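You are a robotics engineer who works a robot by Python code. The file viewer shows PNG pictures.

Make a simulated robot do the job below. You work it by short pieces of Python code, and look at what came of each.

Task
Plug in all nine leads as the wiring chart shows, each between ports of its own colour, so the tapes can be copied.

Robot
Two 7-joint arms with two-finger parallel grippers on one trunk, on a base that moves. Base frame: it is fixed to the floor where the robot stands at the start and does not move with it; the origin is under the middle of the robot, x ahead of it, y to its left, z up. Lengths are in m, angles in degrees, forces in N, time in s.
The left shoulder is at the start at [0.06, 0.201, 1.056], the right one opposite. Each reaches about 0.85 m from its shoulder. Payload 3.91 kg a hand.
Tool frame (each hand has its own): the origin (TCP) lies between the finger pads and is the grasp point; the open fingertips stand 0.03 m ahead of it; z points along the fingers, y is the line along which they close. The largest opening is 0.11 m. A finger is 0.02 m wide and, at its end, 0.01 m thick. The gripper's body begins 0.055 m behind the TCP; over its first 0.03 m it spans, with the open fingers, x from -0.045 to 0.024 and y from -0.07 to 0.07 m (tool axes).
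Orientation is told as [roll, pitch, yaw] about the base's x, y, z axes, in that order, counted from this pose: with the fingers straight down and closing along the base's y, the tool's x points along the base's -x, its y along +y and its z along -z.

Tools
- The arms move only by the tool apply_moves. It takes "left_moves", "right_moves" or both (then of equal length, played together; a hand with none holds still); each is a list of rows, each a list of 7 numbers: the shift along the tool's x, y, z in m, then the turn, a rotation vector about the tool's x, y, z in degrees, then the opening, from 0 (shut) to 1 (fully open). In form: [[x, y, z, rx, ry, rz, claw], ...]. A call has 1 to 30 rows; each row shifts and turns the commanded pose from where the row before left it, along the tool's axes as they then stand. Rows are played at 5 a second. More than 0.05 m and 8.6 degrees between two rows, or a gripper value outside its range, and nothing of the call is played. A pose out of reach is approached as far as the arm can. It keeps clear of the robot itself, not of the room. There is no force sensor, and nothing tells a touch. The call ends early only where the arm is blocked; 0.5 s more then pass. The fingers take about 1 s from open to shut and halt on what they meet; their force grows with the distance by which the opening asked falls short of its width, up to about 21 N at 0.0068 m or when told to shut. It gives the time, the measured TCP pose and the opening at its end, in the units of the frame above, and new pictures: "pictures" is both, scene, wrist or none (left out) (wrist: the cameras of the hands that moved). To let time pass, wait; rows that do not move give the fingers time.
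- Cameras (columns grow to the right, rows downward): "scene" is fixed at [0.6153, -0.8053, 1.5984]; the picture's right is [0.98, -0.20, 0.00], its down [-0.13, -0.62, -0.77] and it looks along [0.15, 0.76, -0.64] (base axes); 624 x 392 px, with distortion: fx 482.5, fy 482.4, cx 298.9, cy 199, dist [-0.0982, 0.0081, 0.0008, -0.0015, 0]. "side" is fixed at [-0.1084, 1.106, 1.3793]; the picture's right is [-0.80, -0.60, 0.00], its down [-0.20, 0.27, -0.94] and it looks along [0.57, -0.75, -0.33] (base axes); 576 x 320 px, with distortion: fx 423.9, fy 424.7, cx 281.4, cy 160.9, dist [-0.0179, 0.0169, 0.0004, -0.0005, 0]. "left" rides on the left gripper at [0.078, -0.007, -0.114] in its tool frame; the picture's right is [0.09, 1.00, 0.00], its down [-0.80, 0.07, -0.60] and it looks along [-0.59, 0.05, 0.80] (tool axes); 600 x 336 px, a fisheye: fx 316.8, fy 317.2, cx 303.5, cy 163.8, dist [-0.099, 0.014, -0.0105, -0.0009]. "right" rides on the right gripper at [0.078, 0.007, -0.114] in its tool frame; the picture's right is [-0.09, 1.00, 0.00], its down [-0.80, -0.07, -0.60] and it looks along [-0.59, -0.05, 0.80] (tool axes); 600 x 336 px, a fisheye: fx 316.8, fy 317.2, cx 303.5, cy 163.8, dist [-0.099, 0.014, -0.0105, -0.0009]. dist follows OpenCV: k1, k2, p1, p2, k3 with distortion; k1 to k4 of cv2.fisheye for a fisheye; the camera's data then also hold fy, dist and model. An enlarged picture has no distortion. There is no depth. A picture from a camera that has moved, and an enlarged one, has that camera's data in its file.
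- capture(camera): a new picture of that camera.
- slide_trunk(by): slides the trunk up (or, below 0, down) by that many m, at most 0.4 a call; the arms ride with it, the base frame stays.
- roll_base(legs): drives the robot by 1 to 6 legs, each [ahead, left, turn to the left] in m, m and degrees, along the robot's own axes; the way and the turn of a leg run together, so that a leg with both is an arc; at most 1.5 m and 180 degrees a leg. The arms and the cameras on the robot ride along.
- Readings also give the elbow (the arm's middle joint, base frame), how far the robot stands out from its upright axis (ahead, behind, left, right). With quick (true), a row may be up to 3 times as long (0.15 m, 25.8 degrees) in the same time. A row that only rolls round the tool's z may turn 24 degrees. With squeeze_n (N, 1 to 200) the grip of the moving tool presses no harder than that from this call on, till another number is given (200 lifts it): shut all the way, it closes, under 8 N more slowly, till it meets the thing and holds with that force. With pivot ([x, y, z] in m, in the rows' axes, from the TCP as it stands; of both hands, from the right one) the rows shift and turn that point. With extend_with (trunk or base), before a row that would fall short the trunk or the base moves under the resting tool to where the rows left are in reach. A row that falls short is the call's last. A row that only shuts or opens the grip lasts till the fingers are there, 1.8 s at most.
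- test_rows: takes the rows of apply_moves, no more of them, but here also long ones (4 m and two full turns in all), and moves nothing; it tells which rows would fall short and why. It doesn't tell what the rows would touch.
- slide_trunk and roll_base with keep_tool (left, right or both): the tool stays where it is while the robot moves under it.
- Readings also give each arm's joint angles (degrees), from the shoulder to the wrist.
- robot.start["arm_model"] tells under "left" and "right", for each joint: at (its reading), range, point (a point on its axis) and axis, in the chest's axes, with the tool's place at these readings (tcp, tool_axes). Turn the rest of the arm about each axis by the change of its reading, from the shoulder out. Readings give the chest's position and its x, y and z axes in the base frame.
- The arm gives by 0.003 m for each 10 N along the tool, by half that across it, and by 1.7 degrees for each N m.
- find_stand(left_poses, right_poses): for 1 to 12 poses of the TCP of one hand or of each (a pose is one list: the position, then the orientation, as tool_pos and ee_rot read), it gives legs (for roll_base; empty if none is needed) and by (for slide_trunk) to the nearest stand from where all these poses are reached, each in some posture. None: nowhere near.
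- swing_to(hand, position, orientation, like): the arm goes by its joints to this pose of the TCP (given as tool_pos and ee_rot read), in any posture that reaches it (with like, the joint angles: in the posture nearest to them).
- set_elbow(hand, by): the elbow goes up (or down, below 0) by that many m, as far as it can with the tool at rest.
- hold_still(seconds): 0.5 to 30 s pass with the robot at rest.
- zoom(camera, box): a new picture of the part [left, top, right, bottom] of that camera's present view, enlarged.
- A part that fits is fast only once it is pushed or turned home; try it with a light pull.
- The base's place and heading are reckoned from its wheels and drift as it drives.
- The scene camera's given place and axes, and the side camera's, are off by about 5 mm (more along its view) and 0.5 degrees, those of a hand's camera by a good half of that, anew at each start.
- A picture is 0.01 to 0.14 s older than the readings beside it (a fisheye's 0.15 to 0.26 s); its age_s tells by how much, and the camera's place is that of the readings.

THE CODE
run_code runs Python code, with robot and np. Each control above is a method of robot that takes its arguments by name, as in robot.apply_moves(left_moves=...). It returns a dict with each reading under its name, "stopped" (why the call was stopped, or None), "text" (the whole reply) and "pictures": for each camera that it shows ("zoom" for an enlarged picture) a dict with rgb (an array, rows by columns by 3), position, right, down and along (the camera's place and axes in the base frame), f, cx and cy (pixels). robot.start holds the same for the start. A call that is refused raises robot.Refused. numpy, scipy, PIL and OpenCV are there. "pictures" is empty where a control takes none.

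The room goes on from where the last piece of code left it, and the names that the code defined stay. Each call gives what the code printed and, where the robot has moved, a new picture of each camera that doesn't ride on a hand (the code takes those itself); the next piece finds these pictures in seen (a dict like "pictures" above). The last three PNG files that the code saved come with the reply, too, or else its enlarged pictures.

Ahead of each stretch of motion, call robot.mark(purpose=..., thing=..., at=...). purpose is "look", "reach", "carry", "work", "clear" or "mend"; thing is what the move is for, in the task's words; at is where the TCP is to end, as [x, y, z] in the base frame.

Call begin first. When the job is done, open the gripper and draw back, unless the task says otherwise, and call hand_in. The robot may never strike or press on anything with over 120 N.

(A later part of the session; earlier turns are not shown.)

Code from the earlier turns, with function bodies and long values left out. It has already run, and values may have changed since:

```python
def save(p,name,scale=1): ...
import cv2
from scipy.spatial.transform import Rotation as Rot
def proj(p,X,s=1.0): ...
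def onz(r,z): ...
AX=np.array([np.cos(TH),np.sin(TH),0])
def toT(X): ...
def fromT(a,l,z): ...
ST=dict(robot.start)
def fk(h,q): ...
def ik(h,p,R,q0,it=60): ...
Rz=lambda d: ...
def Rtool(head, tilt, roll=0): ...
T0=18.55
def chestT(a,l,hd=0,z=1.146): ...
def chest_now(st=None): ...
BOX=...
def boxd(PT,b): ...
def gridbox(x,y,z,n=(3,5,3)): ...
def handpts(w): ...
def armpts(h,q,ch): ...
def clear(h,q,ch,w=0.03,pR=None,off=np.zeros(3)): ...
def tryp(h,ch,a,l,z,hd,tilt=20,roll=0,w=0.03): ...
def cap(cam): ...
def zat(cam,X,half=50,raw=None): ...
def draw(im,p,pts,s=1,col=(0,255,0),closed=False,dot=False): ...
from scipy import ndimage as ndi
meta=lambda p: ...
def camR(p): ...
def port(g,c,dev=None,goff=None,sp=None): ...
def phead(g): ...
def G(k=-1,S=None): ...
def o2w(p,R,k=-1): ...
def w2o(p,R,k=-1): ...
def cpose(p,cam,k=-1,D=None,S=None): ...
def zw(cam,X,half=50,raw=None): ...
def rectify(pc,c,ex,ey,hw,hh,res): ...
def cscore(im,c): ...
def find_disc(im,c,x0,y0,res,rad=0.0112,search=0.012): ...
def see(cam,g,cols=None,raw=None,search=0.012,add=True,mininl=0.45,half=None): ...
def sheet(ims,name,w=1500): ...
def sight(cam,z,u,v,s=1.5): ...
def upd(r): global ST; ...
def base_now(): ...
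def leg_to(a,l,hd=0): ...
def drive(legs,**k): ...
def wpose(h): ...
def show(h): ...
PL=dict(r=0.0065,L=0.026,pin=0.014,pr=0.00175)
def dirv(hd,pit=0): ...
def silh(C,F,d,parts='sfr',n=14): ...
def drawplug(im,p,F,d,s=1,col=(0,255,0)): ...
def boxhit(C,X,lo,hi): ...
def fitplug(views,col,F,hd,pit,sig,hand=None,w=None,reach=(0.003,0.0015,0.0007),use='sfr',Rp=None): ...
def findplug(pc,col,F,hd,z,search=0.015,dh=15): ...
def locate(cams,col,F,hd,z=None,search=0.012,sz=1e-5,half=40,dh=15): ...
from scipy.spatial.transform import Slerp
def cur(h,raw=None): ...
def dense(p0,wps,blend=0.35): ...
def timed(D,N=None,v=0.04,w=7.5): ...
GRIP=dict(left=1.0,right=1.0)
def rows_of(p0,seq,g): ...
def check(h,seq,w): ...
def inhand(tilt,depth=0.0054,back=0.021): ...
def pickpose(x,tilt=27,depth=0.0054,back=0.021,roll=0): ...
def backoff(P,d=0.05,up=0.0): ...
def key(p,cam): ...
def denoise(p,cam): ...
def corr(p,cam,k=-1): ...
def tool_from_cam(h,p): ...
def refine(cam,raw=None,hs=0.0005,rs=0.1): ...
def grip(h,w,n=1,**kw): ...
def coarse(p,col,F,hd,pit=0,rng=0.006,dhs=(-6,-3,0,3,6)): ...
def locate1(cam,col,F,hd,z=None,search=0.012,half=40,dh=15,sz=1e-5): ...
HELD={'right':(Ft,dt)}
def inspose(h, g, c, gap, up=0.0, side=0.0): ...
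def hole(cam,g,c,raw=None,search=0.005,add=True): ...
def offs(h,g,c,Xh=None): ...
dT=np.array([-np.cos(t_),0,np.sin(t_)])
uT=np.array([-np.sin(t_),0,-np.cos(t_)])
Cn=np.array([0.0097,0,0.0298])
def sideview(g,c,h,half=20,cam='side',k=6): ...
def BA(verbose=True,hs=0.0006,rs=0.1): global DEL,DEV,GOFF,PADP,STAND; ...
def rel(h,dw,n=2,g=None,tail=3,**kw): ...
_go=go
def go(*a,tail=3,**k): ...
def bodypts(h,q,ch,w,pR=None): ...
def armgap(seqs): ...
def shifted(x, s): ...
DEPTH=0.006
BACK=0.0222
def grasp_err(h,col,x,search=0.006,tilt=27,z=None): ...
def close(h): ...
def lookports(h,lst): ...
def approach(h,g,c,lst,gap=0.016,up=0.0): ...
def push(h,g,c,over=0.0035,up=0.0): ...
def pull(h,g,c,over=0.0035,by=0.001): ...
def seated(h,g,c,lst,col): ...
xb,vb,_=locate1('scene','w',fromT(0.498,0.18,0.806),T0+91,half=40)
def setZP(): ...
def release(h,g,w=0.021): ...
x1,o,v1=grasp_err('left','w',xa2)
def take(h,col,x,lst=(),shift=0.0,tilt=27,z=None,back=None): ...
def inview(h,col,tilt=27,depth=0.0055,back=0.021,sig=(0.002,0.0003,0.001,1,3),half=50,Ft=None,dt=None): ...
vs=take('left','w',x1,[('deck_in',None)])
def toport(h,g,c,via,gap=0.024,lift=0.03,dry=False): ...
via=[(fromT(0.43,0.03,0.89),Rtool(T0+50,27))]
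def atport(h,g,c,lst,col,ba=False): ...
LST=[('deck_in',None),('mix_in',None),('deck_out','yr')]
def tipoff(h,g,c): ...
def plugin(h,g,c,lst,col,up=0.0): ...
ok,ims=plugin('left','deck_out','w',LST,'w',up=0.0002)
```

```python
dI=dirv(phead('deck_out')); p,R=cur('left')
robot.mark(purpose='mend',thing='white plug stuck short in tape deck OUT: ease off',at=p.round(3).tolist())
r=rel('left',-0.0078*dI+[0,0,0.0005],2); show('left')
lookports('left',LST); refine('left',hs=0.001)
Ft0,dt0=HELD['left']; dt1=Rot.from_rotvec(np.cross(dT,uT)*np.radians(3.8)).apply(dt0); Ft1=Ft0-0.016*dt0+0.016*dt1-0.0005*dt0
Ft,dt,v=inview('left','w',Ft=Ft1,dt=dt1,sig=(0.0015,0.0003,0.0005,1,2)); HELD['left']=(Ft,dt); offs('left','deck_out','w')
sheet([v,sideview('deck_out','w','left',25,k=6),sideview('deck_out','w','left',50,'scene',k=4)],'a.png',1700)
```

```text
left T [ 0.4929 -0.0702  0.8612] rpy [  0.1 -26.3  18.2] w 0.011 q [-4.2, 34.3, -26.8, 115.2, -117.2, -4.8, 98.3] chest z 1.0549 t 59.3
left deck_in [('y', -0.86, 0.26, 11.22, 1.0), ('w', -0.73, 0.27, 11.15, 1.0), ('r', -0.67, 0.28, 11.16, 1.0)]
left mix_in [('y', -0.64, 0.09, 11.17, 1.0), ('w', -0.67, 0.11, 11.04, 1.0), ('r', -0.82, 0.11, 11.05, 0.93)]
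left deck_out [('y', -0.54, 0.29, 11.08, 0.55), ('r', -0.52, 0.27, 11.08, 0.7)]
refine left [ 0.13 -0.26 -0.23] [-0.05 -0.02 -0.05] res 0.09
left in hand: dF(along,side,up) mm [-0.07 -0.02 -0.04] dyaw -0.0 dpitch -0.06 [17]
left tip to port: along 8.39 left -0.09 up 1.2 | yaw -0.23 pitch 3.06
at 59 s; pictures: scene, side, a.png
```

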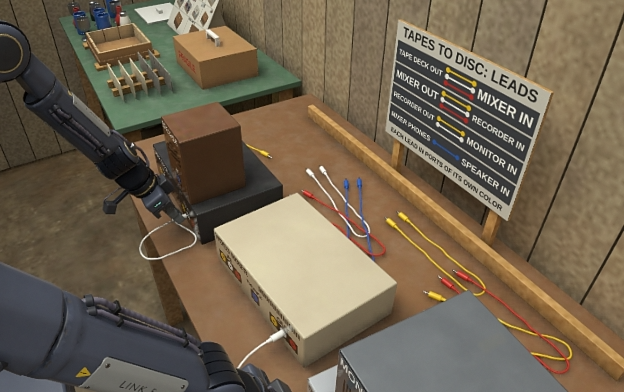

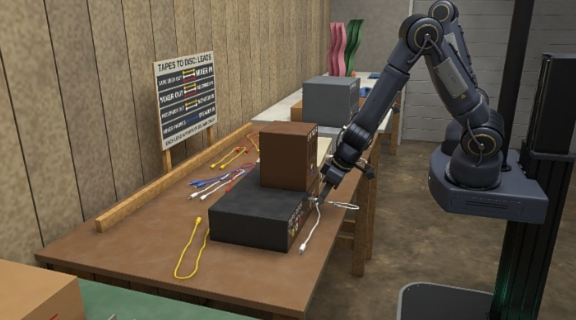

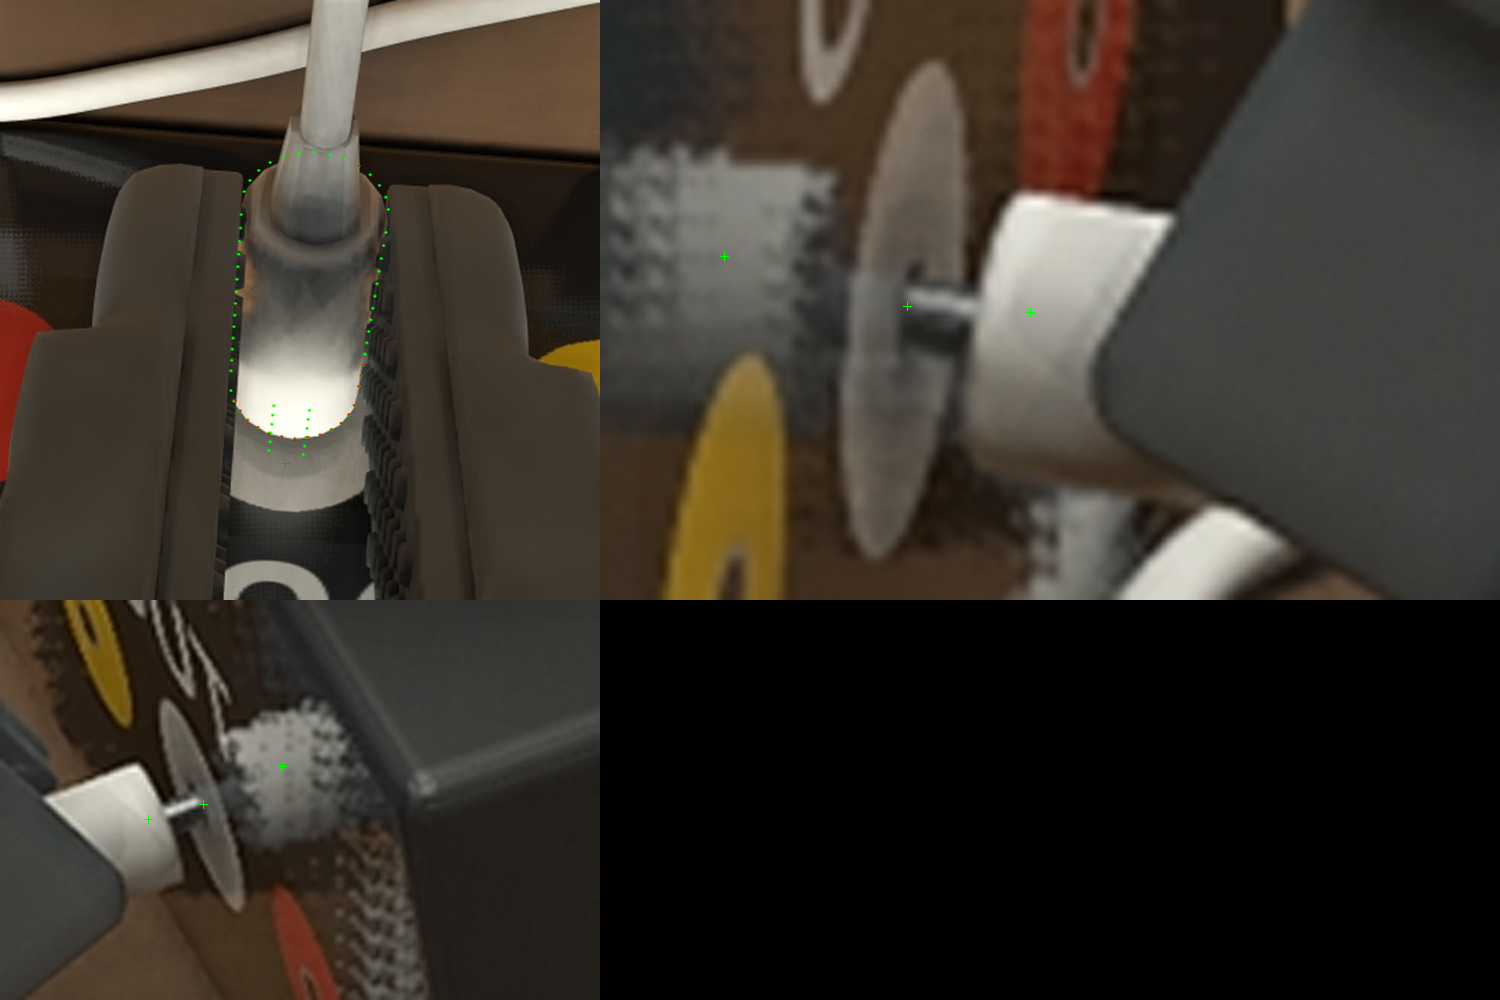

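```python
p,R=cur('left'); C=corr(cap('left'),'left')['position']; Ft,dt=HELD['left']; F=p+R@Ft
Fn=onz((C,F-C),port('deck_out','w')[2]-0.0005); print('face gap',(Fn-port('deck_out','w'))@dI)
HELD['left']=(R.T@(Fn-p),R.T@dirv(phead('deck_out'),0.5))
robot.mark(purpose='work',thing='press the white plug home in tape deck OUT',at=(p+0.0045*dI).round(3).tolist())
st=[np.array([0,0,0.0009])+0.001*dI,0.003*dI,0.002*dI,0.0014*dI]
r=upd(robot.apply_moves(left_moves=[[*map(float,R.T@s),0,0,0,0.] for s in st]+[[0.]*7]*3)); show('left')
gap,v=seated('left','deck_out','w',LST,'w')
sheet([v,sideview('deck_out','w','left',25,k=6),sideview('deck_out','w','left',50,'scene',k=4)],'a.png',1700)
```

```text
face gap -0.004053679149068499
left T [ 0.4975 -0.0712  0.8637] rpy [ -0.  -25.9  18.3] w 0.011 q [-7.2, 35.6, -30.5, 114.0, -117.7, -7.1, 100.3] chest z 1.0551 t 60.7
left deck_in [('y', 1.31, 0.37, 11.17, 1.0), ('w', 1.24, 0.37, 11.09, 1.0), ('r', 1.11, 0.39, 11.1, 0.96)]
left mix_in [('y', -0.52, 0.13, 11.21, 0.98), ('w', -0.71, 0.11, 11.01, 0.99), ('r', -1.17, 0.12, 10.91, 0.72)]
left deck_out [('y', 0.54, 0.4, 11.01, 0.69), ('r', 0.18, 0.43, 11.01, 0.78)]
refine left [-0.95  0.24  0.16] [-0.04 -0.04 -0.03] res 0.18
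left in hand: dF(along,side,up) mm [-0.89 -0.   -0.06] dyaw 0.48 dpitch 0.06 [20]
left SEAT 0.38 (home ~ +0.1, short ~ -2) | along -0.49 left 0.04 up 0.55 pitch 0.26
at 61 s; pictures: scene, side, a.png
```

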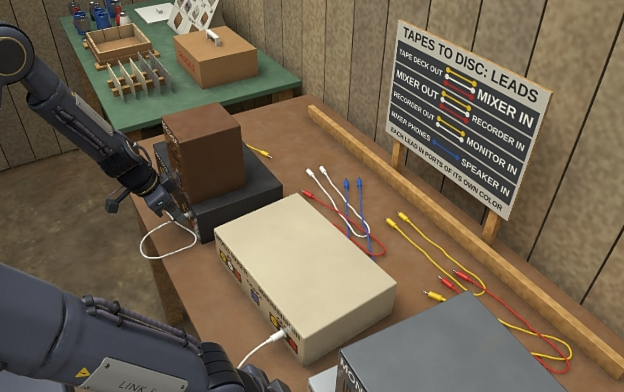

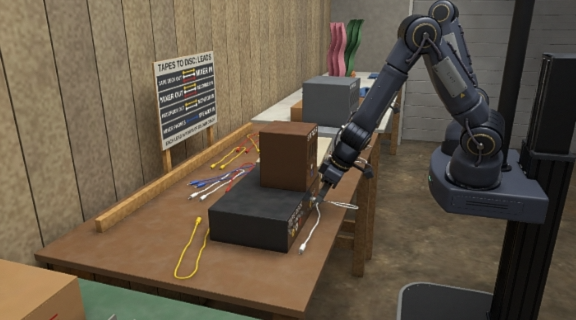

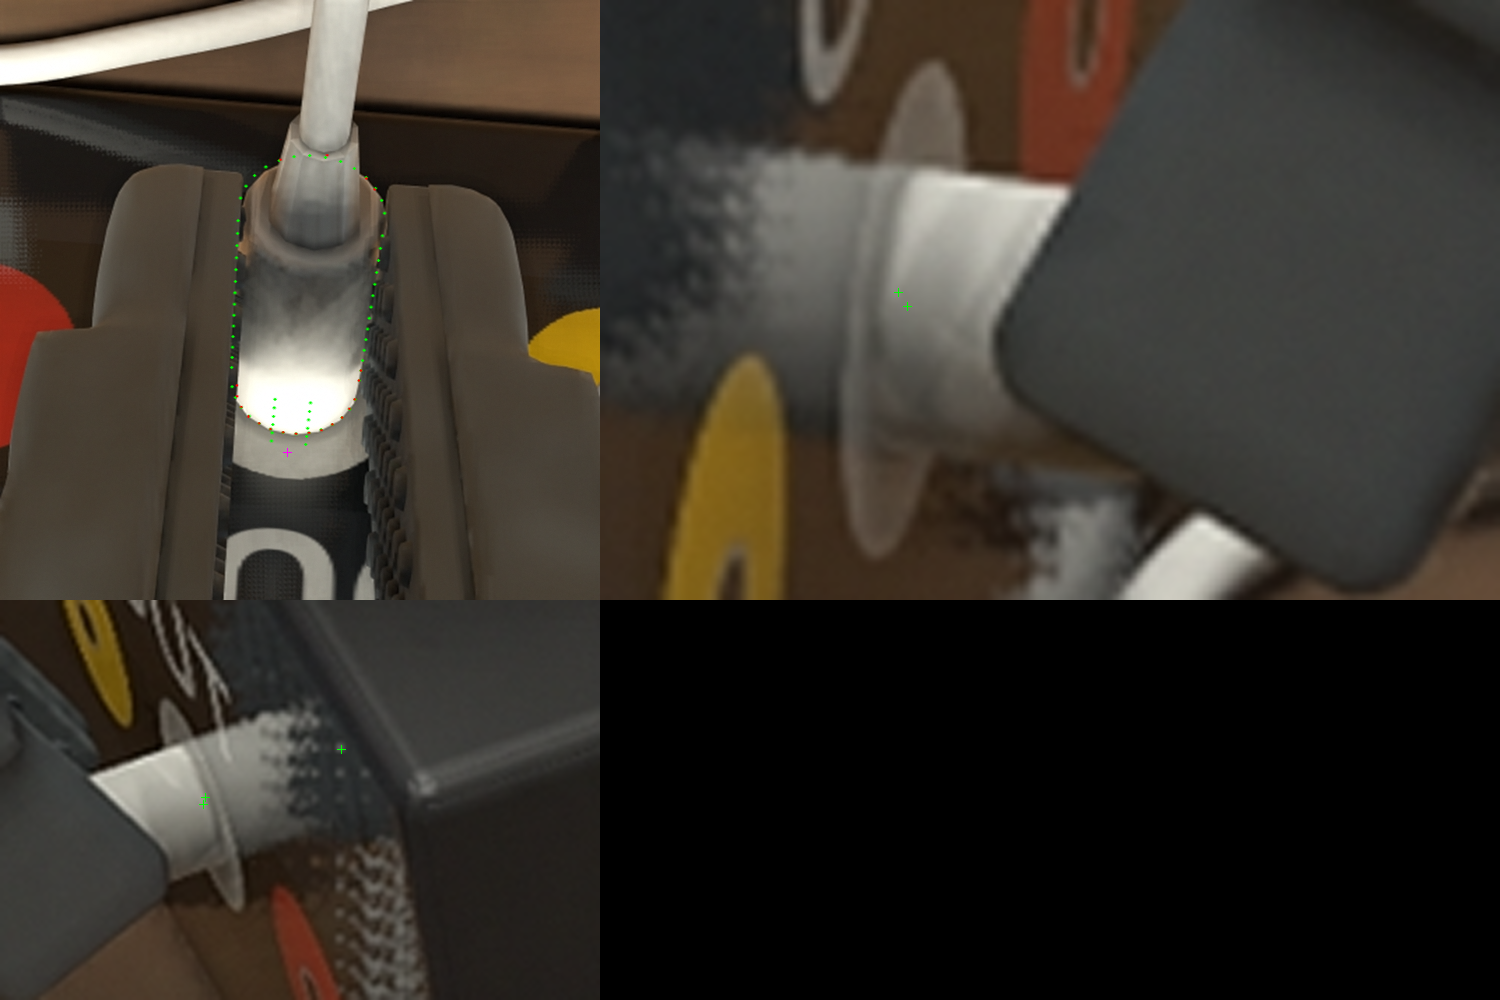

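```python
r=pull('left','deck_out','w',over=0.0036); gap,v=seated('left','deck_out','w',LST,'w')
xb2,vb2,_=locate1('side','w',xb[:3],xb[3],half=30,search=0.025,dh=30)
sheet([v,sideview('deck_out','w','left',25,k=4),vb2],'a.png',1800)
BOX.update(deck=(0.6375,0.019,-0.1,0.11,0.17,0.79,0.90),spk=(0.5975,-0.049,0,0.07,0.062,0.89,1.062))
def handpts(w):
    return np.vstack([gridbox((-0.024,0.024),(-0.055,0.055),(-0.11,-0.055),(3,9,4)),gridbox((-0.047,-0.024),(-0.022,0.022),(-0.11,-0.06)),gridbox((0.06,0.1),(-0.022,0.022),(-0.148,-0.108)),
       gridbox((-0.013,0.013),(w/2,w/2+0.015),(-0.055,0.0),(2,2,5)),gridbox((-0.013,0.013),(-w/2-0.015,-w/2),(-0.055,0.0),(2,2,5))])
for sh,w in((0.035,0.09),(0.033,0.086)):
    Pf=pickpose(shifted(xb2,sh),27,0.0045,BACK); print(clear('left',ST['left_joint angles'],o2w(*chest_now()),w,Pf)[1])
```

```text
left deck_in [('y', -0.09, -0.05, 11.19, 1.0), ('w', -0.12, -0.01, 11.1, 1.0), ('r', -0.23, 0.06, 11.1, 0.99)]
left mix_in [('y', -1.57, 0.13, 11.21, 0.9), ('w', -1.74, 0.15, 11.02, 1.0), ('r', -2.04, 0.17, 10.92, 0.77)]
left deck_out [('y', -0.71, 0.19, 11.03, 0.65), ('r', -0.97, 0.3, 11.02, 0.78)]
refine left [-0.38 -0.94  0.22] [ 0.02 -0.02 -0.02] res 0.17
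left in hand: dF(along,side,up) mm [-1.   -0.03 -0.08] dyaw 0.54 dpitch -0.01 [18]
left SEAT 0.51 (home ~ +0.1, short ~ -2) | along -0.55 left 0.01 up 0.66 pitch 0.76
side w front T [0.4968 0.1767 0.8071] head 89.4 [48]
(np.float64(0.006), 'deck')
(np.float64(0.006), 'deck')
at 62 s; pictures: scene, side, a.png
```

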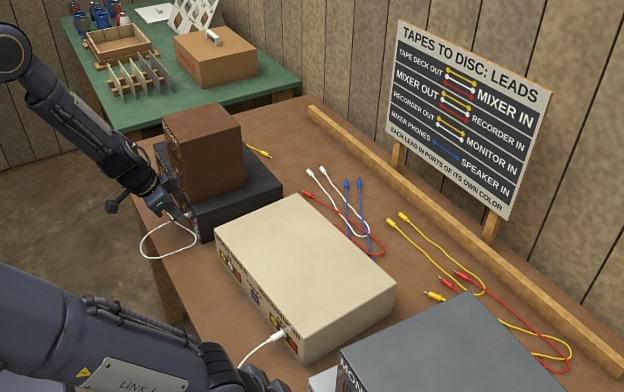

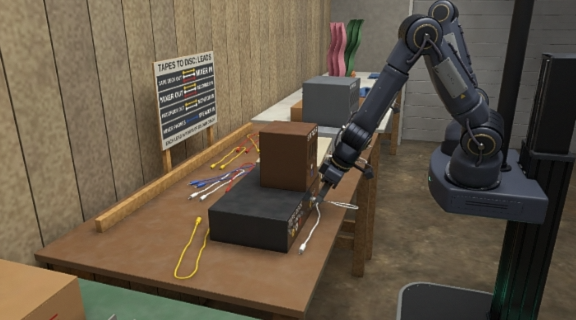

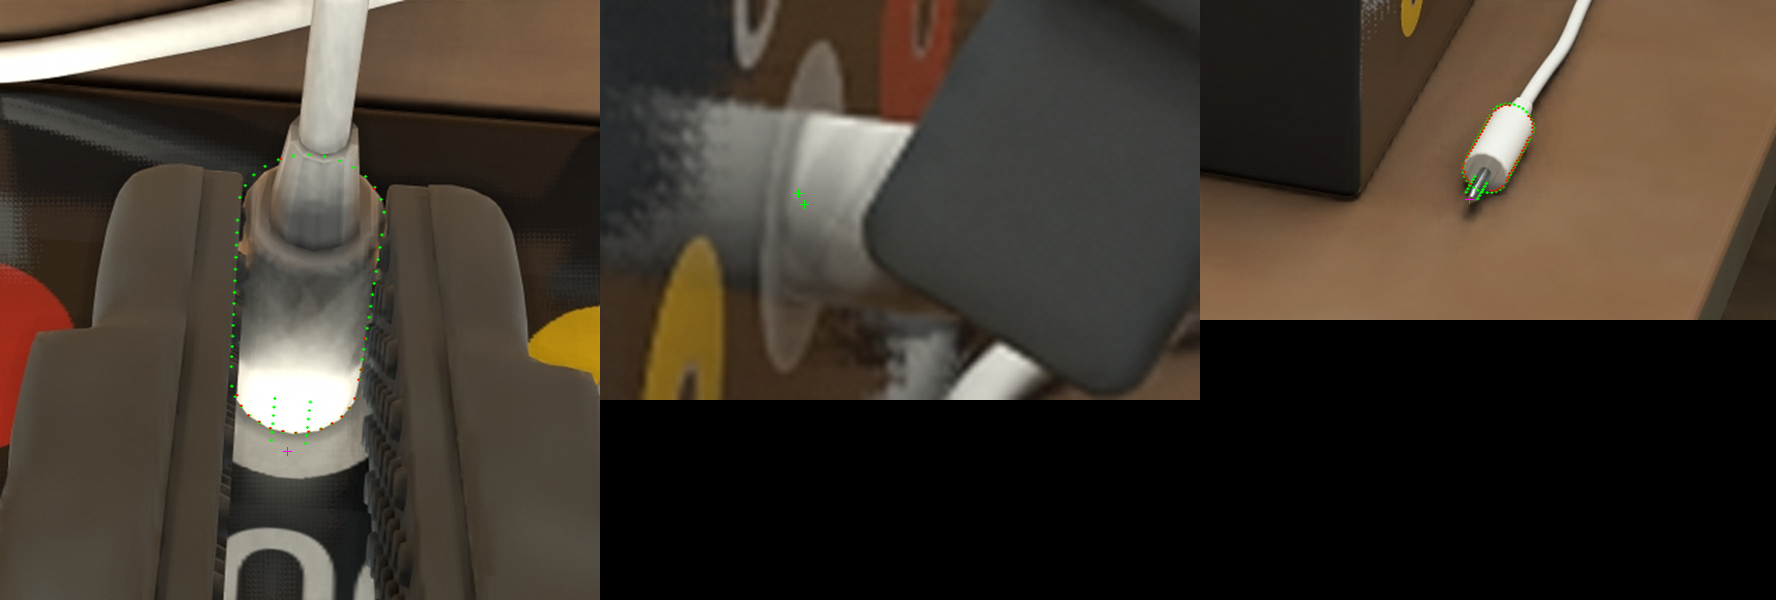

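```python
def qpath(h,seq,step=2):
    ch=o2w(*chest_now()); q=np.array(ST[h+'_joint angles'])
    for i,(p,R,u) in enumerate(seq):
        q,e=ik(h,ch[1].T@(p-ch[0]),ch[1].T@R,q)
        if i%step==0 or i==len(seq)-1: print(i,np.round(q).astype(int).tolist(),round(e,4))
Pf=pickpose(shifted(xb2,0.035),27,0.0045,BACK)
p,R=cur('left'); up=(p-0.035*R[:,2],R)
wp=[up,(fromT(0.435,0.04,0.93),Rtool(T0+50,24)),backoff(Pf,0.035)]
s=go(left=wp,gl=0.06,dry=True); qpath('left',s['left'])
save(vb2,'a.png')
```

```text
left rows 15 ik 0.0732 q [-12, 100, -114, 93, -90, -68, 171] arm 0.018 spk hand 0.012 deck
left hand would fall short: row 13, 14, 15 (row 13: joint 7 at its end (1 is at the shoulder); short by 0.017 m and 6.0 degrees; another posture of the arm reaches the last pose; with extend_with the robot looks for a place from which the rows are in reach)
0 [-9, 33, -32, 115, -118, -8, 100] 0.0001
2 [-21, 32, -48, 118, -122, -12, 112] 0.0001
4 [-30, 36, -62, 118, -122, -15, 127] 0.0
6 [-35, 43, -74, 116, -122, -21, 142] 0.0
8 [-34, 51, -81, 113, -122, -28, 156] 0.0
10 [-28, 61, -83, 107, -119, -32, 171] 0.0001
12 [-17, 96, -110, 98, -91, -64, 171] 0.0321
14 [-12, 100, -114, 93, -90, -68, 171] 0.0732
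at 62 s; pictures: scene, side, a.png
```

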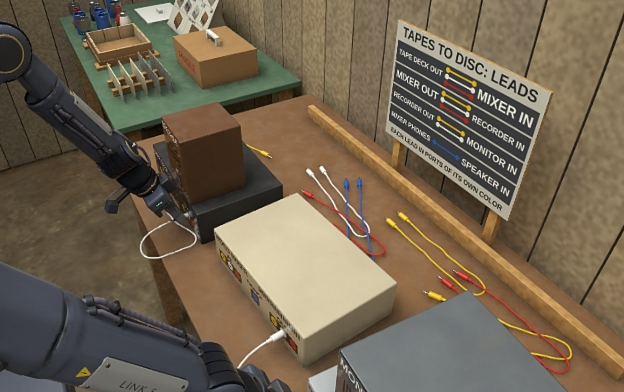

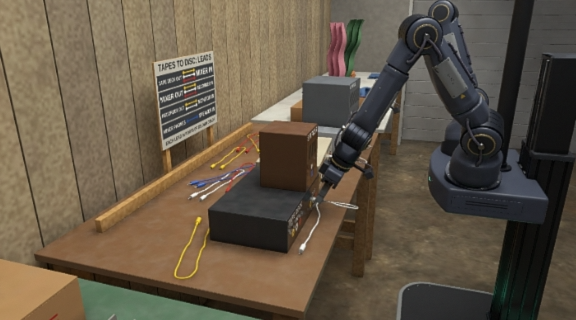

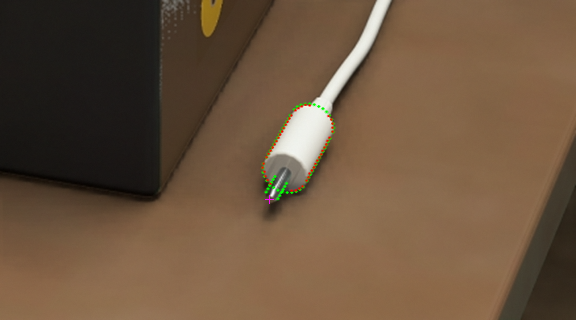

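```python
def sv(h,q):
    t,Rt,pts,axs=fk(h,q); return np.linalg.svd(np.vstack([np.cross(axs,t-pts).T,0.2*axs.T]))[1][-1]
def qpath(h,seq,step=2,q=None,ch=None,pr=True):
    ch=ch or o2w(*chest_now()); q=np.array(ST[h+'_joint angles'] if q is None else q)
    for i,(p,R,u) in enumerate(seq):
        q,e=ik(h,ch[1].T@(p-ch[0]),ch[1].T@R,q)
        if pr and (i%step==0 or i==len(seq)-1): print(i,np.round(q).astype(int).tolist(),round(e,4),'sv',round(sv(h,q),3))
    return q
def swingcheck(h,q0,P,like,w=0.04):
    ch=o2w(*chest_now()); q1,e=ik(h,ch[1].T@(P[0]-ch[0]),ch[1].T@P[1],like)
    for t in np.linspace(0,1,7):
        q=q0+(q1-q0)*t; a,b=clear(h,q,ch,w); print(round(t,2),toT(ch[1]@fk(h,q)[0]+ch[0]).round(3),float(a[0]),a[1],float(b[0]),b[1])
    print(np.round(q1),e); return q1
print(sv('left',[1.8,31.4,-19.8,118,-118,-1,96.7]),sv('right',[-4.9,33.5,-25.1,118.1,-16,-0.4,2.9]),sv('left',[-35.5,63,5.3,87.7,-68.5,40.6,94.2]))
up=(p-0.05*R[:,2]-0.02*dI,R); s=go(left=[(p-0.025*R[:,2],R),up],dry=True); q0=qpath('left',s['left'],9)
Pp=backoff(Pf,0.05); Pp=(Pp[0]-0.012*AX,Pp[1])
q1=swingcheck('left',q0,Pp,[18,38,-15,92,-60,42,110])
save(vb2,'a.png')
```

```text
0.018807319267463526 0.048716608255817 0.06490569512793024
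left rows 4 ik 0.0001 q [-20, 27, -45, 122, -124, -11, 105] arm 0.041 spk hand 0.019 spk
every row is in reach
0 [-8, 34, -31, 115, -118, -7, 100] 0.0 sv 0.024
3 [-20, 27, -45, 122, -124, -11, 105] 0.0 sv 0.029
0.0 [ 0.455 -0.071  0.907] 0.079 spk 0.057 spk
0.17 [ 0.486 -0.028  0.912] 0.056 spk 0.023 spk
0.33 [0.501 0.016 0.913] 0.039 spk -0.0 spk
0.5 [0.503 0.057 0.911] 0.03 spk -0.004 spk
0.67 [0.492 0.092 0.903] 0.029 spk 0.011 deck
0.83 [0.473 0.116 0.892] 0.033 spk 0.018 deck
1.0 [0.449 0.127 0.878] 0.027 spk 0.029 deck
[ 19.  35. -12.  96. -58.  40. 104.] 2.137811024283679e-05
at 62 s; pictures: scene, side, a.png
```

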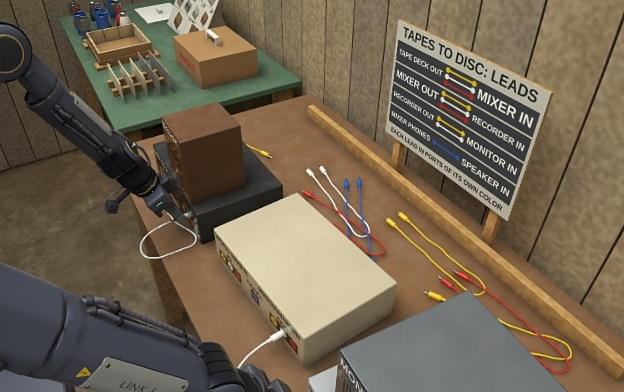

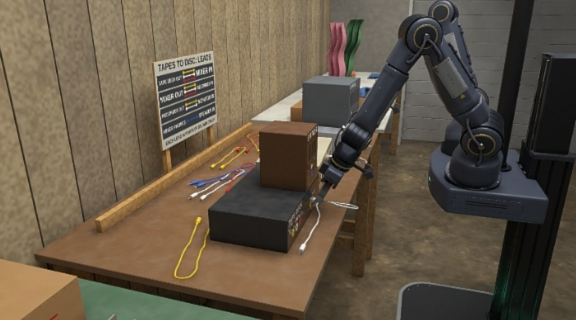

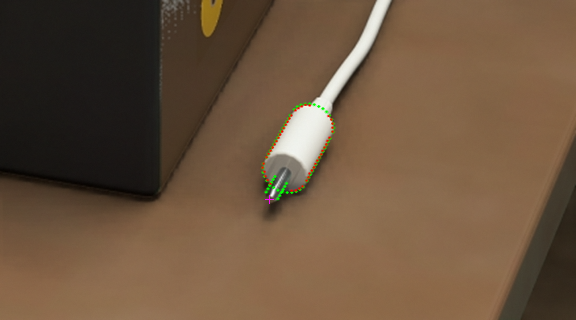

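```python
def simpath(h,wps,q=None,ch=None,start=None,v=0.04):
    ch=ch or o2w(*chest_now()); q=np.array(ST[h+'_joint angles'] if q is None else q); D=dense(start,wps); N=timed(D,None,v); seq=timed(D,N*2,v); ms=9;E=0;dq=0
    for p_,R_,u in seq:
        q2,e=ik(h,ch[1].T@(p_-ch[0]),ch[1].T@R_,q); dq=max(dq,np.abs(q2-q).max()); q=q2; ms=min(ms,sv(h,q)); E=max(E,e)
    return np.round(q).astype(int).tolist(),round(E,3),round(ms,3),round(dq,1),N
Pp=backoff(Pf,0.035)
for bk,upz,tl,hd in ((0.04,0.025,27,0),(0.04,0.025,20,0),(0.04,0.025,33,0),(0.05,0.02,27,5),(0.03,0.03,15,0),(0.03,0.03,20,-8),(0.03,0.03,20,8)):
    wp=[(p-bk*dI+[0,0,upz],Rtool(T0+hd,tl)),(fromT(0.43,0.03,0.90),Rtool(T0+50,24)),Pp]
    print(bk,upz,tl,hd,simpath('left',wp,start=(p,R)))
```

```text
0.04 0.025 27 0 ([-12, 100, -114, 93, -90, -68, 171], np.float64(0.073), np.float64(0.02), np.float64(12.3), 16)
0.04 0.025 20 0 ([-12, 100, -114, 93, -90, -68, 171], np.float64(0.073), np.float64(0.025), np.float64(12.3), 16)
0.04 0.025 33 0 ([22, 38, -8, 93, -60, 41, 105], np.float64(0.0), np.float64(0.017), np.float64(14.7), 16)
0.05 0.02 27 5 ([-12, 100, -114, 93, -90, -68, 171], np.float64(0.073), np.float64(0.013), np.float64(12.6), 15)
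0.03 0.03 15 0 ([-12, 100, -114, 93, -90, -68, 171], np.float64(0.073), np.float64(0.027), np.float64(12.7), 16)
0.03 0.03 20 -8 ([-12, 100, -114, 93, -90, -68, 171], np.float64(0.073), np.float64(0.026), np.float64(12.6), 17)
0.03 0.03 20 8 ([-12, 100, -114, 93, -90, -68, 171], np.float64(0.073), np.float64(0.025), np.float64(12.3), 15)
at 62 s; pictures: none, as the robot has not moved
```

```python
for tl in(33,36,39):
    wp=[(p-0.04*dI+[0,0,0.028],Rtool(T0,tl)),(fromT(0.43,0.03,0.90),Rtool(T0+50,27)),Pp]
    print(tl,simpath('left',wp,start=(p,R)))
wp=[(p-0.04*dI+[0,0,0.028],Rtool(T0,37)),(fromT(0.43,0.03,0.90),Rtool(T0+50,27)),Pp]
s=go(left=wp,gl=0.09,dry=True); qpath('left',s['left'])
save(vb2,'a.png')
```

```text
33 ([25, 38, -4, 93, -63, 43, 106], np.float64(0.0), np.float64(0.016), np.float64(14.3), 16)
36 ([31, 38, 4, 93, -68, 47, 109], np.float64(0.0), np.float64(0.018), np.float64(19.0), 16)
39 ([35, 38, 9, 93, -71, 49, 110], np.float64(0.0), np.float64(0.018), np.float64(19.8), 16)
left rows 16 ik 0.0001 q [31, 38, 5, 93, -68, 47, 109] arm 0.018 spk hand 0.006 deck
every row is in reach
0 [8, 30, -12, 118, -116, 2, 93] 0.0 sv 0.016
2 [40, 25, 22, 127, -138, 17, 108] 0.0 sv 0.033
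4 [33, 23, 15, 127, -121, 20, 106] 0.0001 sv 0.03
6 [29, 22, 10, 124, -103, 24, 102] 0.0 sv 0.032
8 [29, 23, 9, 119, -88, 30, 98] 0.0 sv 0.041
10 [29, 26, 7, 113, -81, 35, 101] 0.0 sv 0.05
12 [30, 31, 6, 104, -75, 41, 106] 0.0 sv 0.059
14 [31, 37, 5, 95, -69, 46, 108] 0.0 sv 0.069
15 [31, 38, 5, 93, -68, 47, 109] 0.0 sv 0.07
at 62 s; pictures: scene, side, a.png
```

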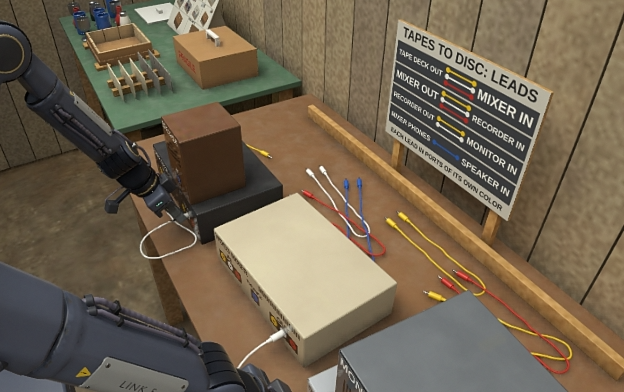

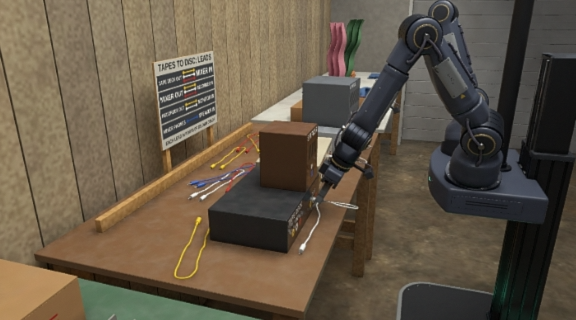

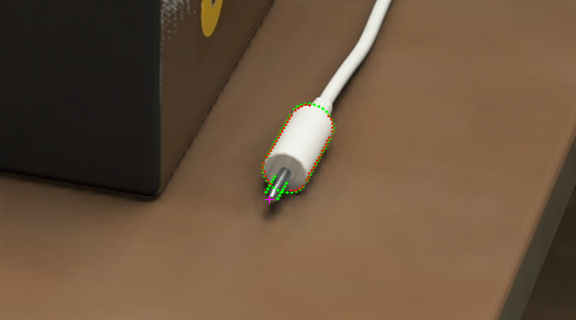

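```python
_dense=dense
def dense(p0,wps,blend=0.35):
    D=_dense(p0,[w[:2] for w in wps],blend); sp=[w[2] if len(w)>2 else 1. for w in wps]
    return [d+(float(np.interp(d[2],np.ravel([[i+0.2,i+0.8] for i in range(len(sp))]),np.repeat(sp,2))),) for d in D]
def timed(D,N=None,v=0.04,w=7.5):
    P=np.array([d[0] for d in D]); Rs=Rot.from_matrix(np.array([d[1] for d in D])); U=np.array([d[2] for d in D]); K=np.array([d[3] for d in D])
    ds=np.maximum(np.linalg.norm(np.diff(P,axis=0),axis=1)/v,np.degrees((Rs[:-1].inv()*Rs[1:]).magnitude())/w)/K[1:]+1e-9; s=np.r_[0,np.cumsum(ds)]
    if N is None: return int(np.ceil(s[-1]+(2.0 if s[-1]>1.5 else 0.5)))
    k=np.arange(N)+0.5; sp=np.minimum(1,np.minimum(k+0.25,N-k+0.25)/2.2); t=np.cumsum(sp)/sp.sum()*s[-1]; t=np.minimum(t,s[-1])
    sl=Slerp(s,Rs); return [(np.array([np.interp(x,s,P[:,i]) for i in range(3)]),sl(x).as_matrix(),np.interp(x,s,U)) for x in t]
_check=check
def check(h,seq,w):
    q,E,a,b=_check(h,seq,w); LAST[h]=(E,a,b); return q,E,a,b
LAST={}
def go(left=None,right=None,tail=3,dry=False,force=False,**k):
    if not dry and not force:
        import io,contextlib
        with contextlib.redirect_stdout(io.StringIO()): LAST.clear(); _go(left,right,dry=True,tail=99,**{a:b for a,b in k.items() if a in('gl','gr','v','w','N','start')})
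        for h,(E,a,b) in LAST.items(): assert E<0.003 and a[0]>0.004 and b[0]>0.003,(h,E,a,b)
    return _go(left,right,tail=tail,dry=dry,**k)
Pp=backoff(Pf,0.035); Pp=(Pp[0]-0.006*AX,Pp[1])
wp=[(p-0.04*dI+[0,0,0.028],Rtool(T0,35),0.3),(fromT(0.43,0.03,0.90),Rtool(T0+50,27)),Pp]
print(simpath('left',wp,start=(p,R)))
release('left','deck_out',0.026)
robot.mark(purpose='reach',thing='white lead before the tape deck, second plug',at=Pf[0].round(3).tolist())
r=go(left=wp,gl=0.09)
ims=[see('left','deck_in')]; refine('left')
x1,o,v1=grasp_err('left','w',xb2)
Lr=cap('left'); sheet([cv2.resize(Lr['rgb'],None,fx=1.6,fy=1.6),v1]+ims+[zw('side',x1[:3]+[0,0,0.06],60)['rgb']],'a.png',1700)
```

```text
([28, 37, -1, 94, -66, 44, 108], np.float64(0.0), np.float64(0.017), np.float64(6.6), 19)
left width 0.0259
left rows 18 ik 0.0001 q [28, 37, 0, 94, -66, 44, 108] arm 0.023 spk hand 0.012 deck
left err mm [0.4 0.6 0.3] deg [-0.19 -0.06  0.24]
left T [0.456  0.1346 0.865 ] rpy [  0.  -26.8 108.2] w 0.09 q [27.8, 36.5, -0.5, 93.9, -65.1, 44.4, 107.9] chest z 1.0556 t 66.9
left deck_in [('y', -0.14, -0.37, 11.14, 0.79), ('w', -0.33, -0.52, 11.09, 0.98), ('r', -0.39, -0.6, 11.0, 0.82)]
refine left [ 0.19 -0.35  0.5 ] [ 0.   -0.03  0.07] res 0.06
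left w front T [0.4969 0.1747 0.8071] head 89.4 [47]
left back,side,depth mm [ 35.15 -41.18 -27.22]
at 67 s; pictures: scene, side, a.png
```

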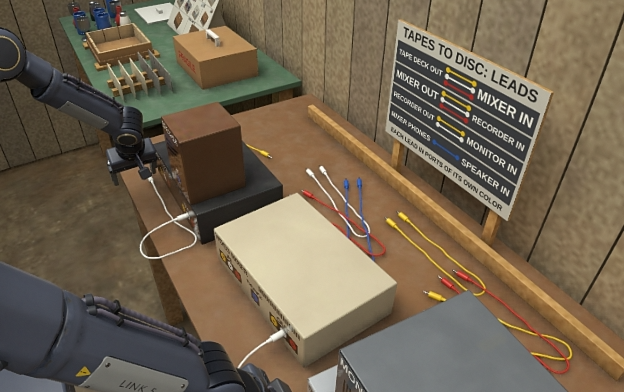

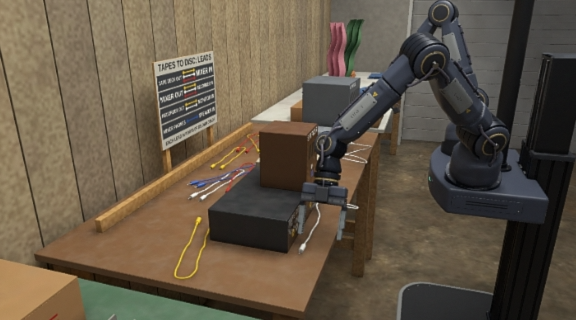

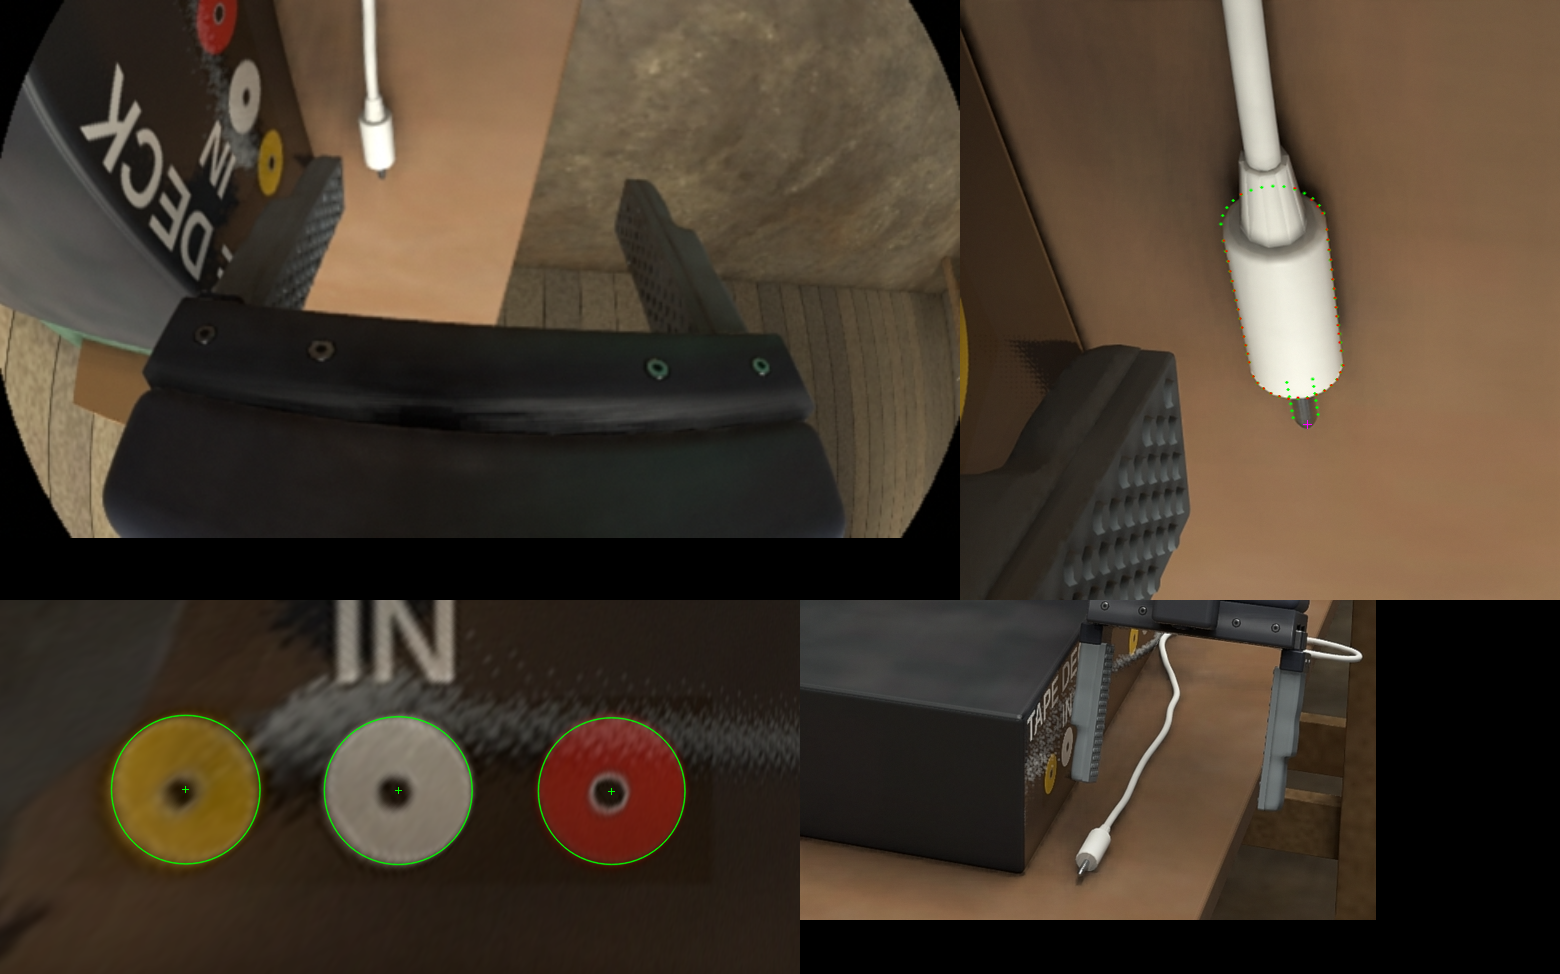

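```python
Pf=pickpose(shifted(x1,0.035),27,0.0043,0.025); Pp=backoff(Pf,0.018)
r=go(left=[Pp,Pf],v=0.015,tail=0)
r=grip('left',0.02); r=upd(robot.hold_still(seconds=0.5))
ims=[see('left','deck_in')]; refine('left')
x2,o,v1=grasp_err('left','w',shifted(x1,0.031),search=0.01)
sheet([v1,zw('side',x2[:3],35)['rgb']],'a.png',1700)
```

```text
left rows 5 ik 0.0001 q [29, 42, -2, 91, -67, 42, 109] arm 0.02 spk hand 0.006 deck
left err mm [ 0.5 -0.9 -1.7] deg [ 0.15 -0.14 -0.21]
left T [0.4618 0.1442 0.832 ] rpy [ -0.2 -27.1 107.8] w 0.09 q [28.4, 41.5, -2.5, 91.6, -67.8, 40.8, 110.2] chest z 1.0556 t 68.4
left width 0.0203
left deck_in [('y', 0.6, 0.88, 11.31, 0.62), ('w', 0.62, 0.85, 11.18, 0.96), ('r', 0.59, 0.74, 11.19, 0.83)]
refine left [-0.16  0.61 -0.64] [-0.09 -0.    0.03] res 0.03
left w front T [0.4608 0.169  0.8071] head 98.1 [50]
left back,side,depth mm [19.37  0.34  4.89]
at 70 s; pictures: scene, side, a.png
```

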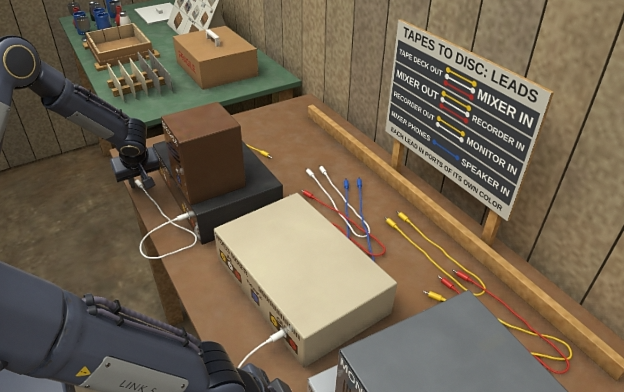

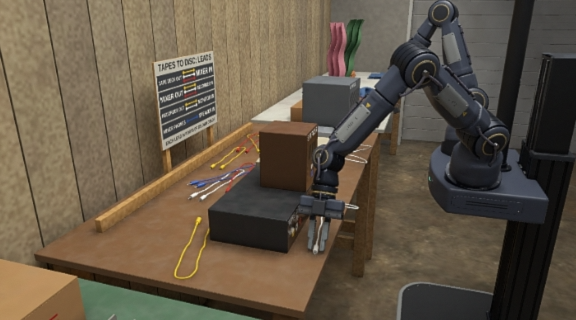

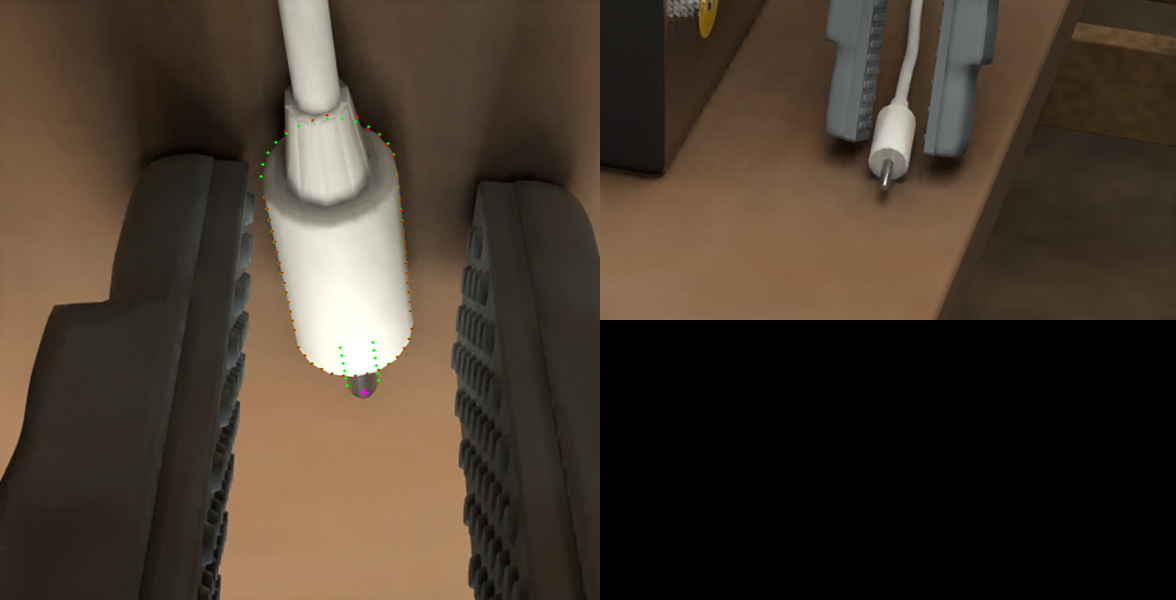

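```python
BACK=0.0215
def dTu(tilt): t_=np.radians(tilt); return np.array([-np.cos(t_),0,np.sin(t_)]),np.array([-np.sin(t_),0,-np.cos(t_)])
def trimclose(h,col,x2,o,lst=(),tilt=27,z=None,v=None):
    dT,uT=dTu(tilt)
    if not(0.0202<o[0]<0.0232) or o[2]<0.0046:
        b=(o[0]-BACK)*dT+min(0,o[2]-DEPTH)*uT; print('trim',b*1e3)
        assert np.linalg.norm(b)<0.009
        upd(robot.apply_moves(**{h+'_moves':[[*map(float,b),0,0,0,GRIP[h]]]+[[0.]*6+[GRIP[h]]]*3}))
        if lst: lookports(h,lst); refine(h)
        x2,o,v=grasp_err(h,col,x2,tilt=tilt,z=z)
    close(h)
    dep=min(o[2],0.0060); bk=o[0]-(dep-o[2])*1.6
    Ft,dt,v2=inview(h,col,tilt=tilt,depth=dep,back=bk,sig=(0.003,0.0003,0.0003,1,0.7)); HELD[h]=(Ft,dt)
    print('held back,depth',round((Ft-Cn)@dT*1e3,1),round((Ft-Cn)@uT*1e3,1)); return [i for i in (v,v2) if i is not None]
def take(h,col,x,lst=(),tilt=27,z=None):
    P=pickpose(x,tilt,DEPTH,BACK); go(**{h:[P]},v=0.015)
    if lst: lookports(h,lst); refine(h)
    x2,o,v=grasp_err(h,col,x,tilt=tilt,z=z); return trimclose(h,col,x2,o,lst,tilt,z,v)
vs=trimclose('left','w',x2,o,[('deck_in',None)])
def portpath(h,g,c,via,gap=0.024,lift=0.03):
    P1=inspose(h,g,c,gap); p,R=cur(h); d=dirv(phead(g))
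    return ([(p+[0,0,lift],R)] if lift else [])+via+[(P1[0]-0.025*d+[0,0,0.012],P1[1]),P1]
via=[(fromT(0.425,0.03,0.93),Rtool(T0+75,27)),(fromT(0.42,-0.17,0.93),Rtool(T0+40,27))]
wp=portpath('left','mix_in','w',via); s=go(left=wp,v=0.035,dry=True); qpath('left',s['left']); armgap(s)
sheet(vs,'a.png',1700)
```

```text
trim [ 2.4038 -0.      0.0243]
left deck_in [('y', 0.21, 0.01, 11.23, 0.63), ('w', 0.14, 0.12, 11.14, 1.0), ('r', -0.05, 0.15, 11.17, 0.91)]
refine left [-0.19 -0.46  0.14] [ 0.04  0.02 -0.01] res 0.05
left w front T [0.4609 0.1691 0.8071] head 98.1 [50]
left back,side,depth mm [21.16  1.1   5.85]
left width 0.011
left in hand: dF(along,side,up) mm [ 0.19 -0.01 -0.12] dyaw 0.45 dpitch -0.3 [32]
held back,depth 21.3 5.7
left rows 18 ik 0.0 q [-4, 45, 15, 115, -98, 36, 102] arm 0.021 spk hand 0.012 deck
every row is in reach
0 [28, 40, -2, 92, -67, 42, 109] 0.0 sv 0.065
2 [24, 32, -1, 100, -68, 44, 108] 0.0 sv 0.066
4 [19, 24, 2, 111, -69, 45, 110] 0.0 sv 0.066
6 [13, 21, 5, 119, -72, 46, 111] 0.0 sv 0.065
8 [7, 21, 9, 124, -76, 46, 114] 0.0 sv 0.064
10 [1, 24, 13, 127, -79, 46, 115] 0.0 sv 0.063
12 [-3, 31, 15, 126, -86, 44, 113] 0.0 sv 0.059
14 [-4, 38, 16, 123, -94, 39, 108] 0.0 sv 0.053
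16 [-4, 44, 16, 117, -98, 36, 103] 0.0 sv 0.049
17 [-4, 45, 15, 115, -98, 36, 102] 0.0 sv 0.048
arm gap 0.27
at 72 s; pictures: scene, side, a.png
```

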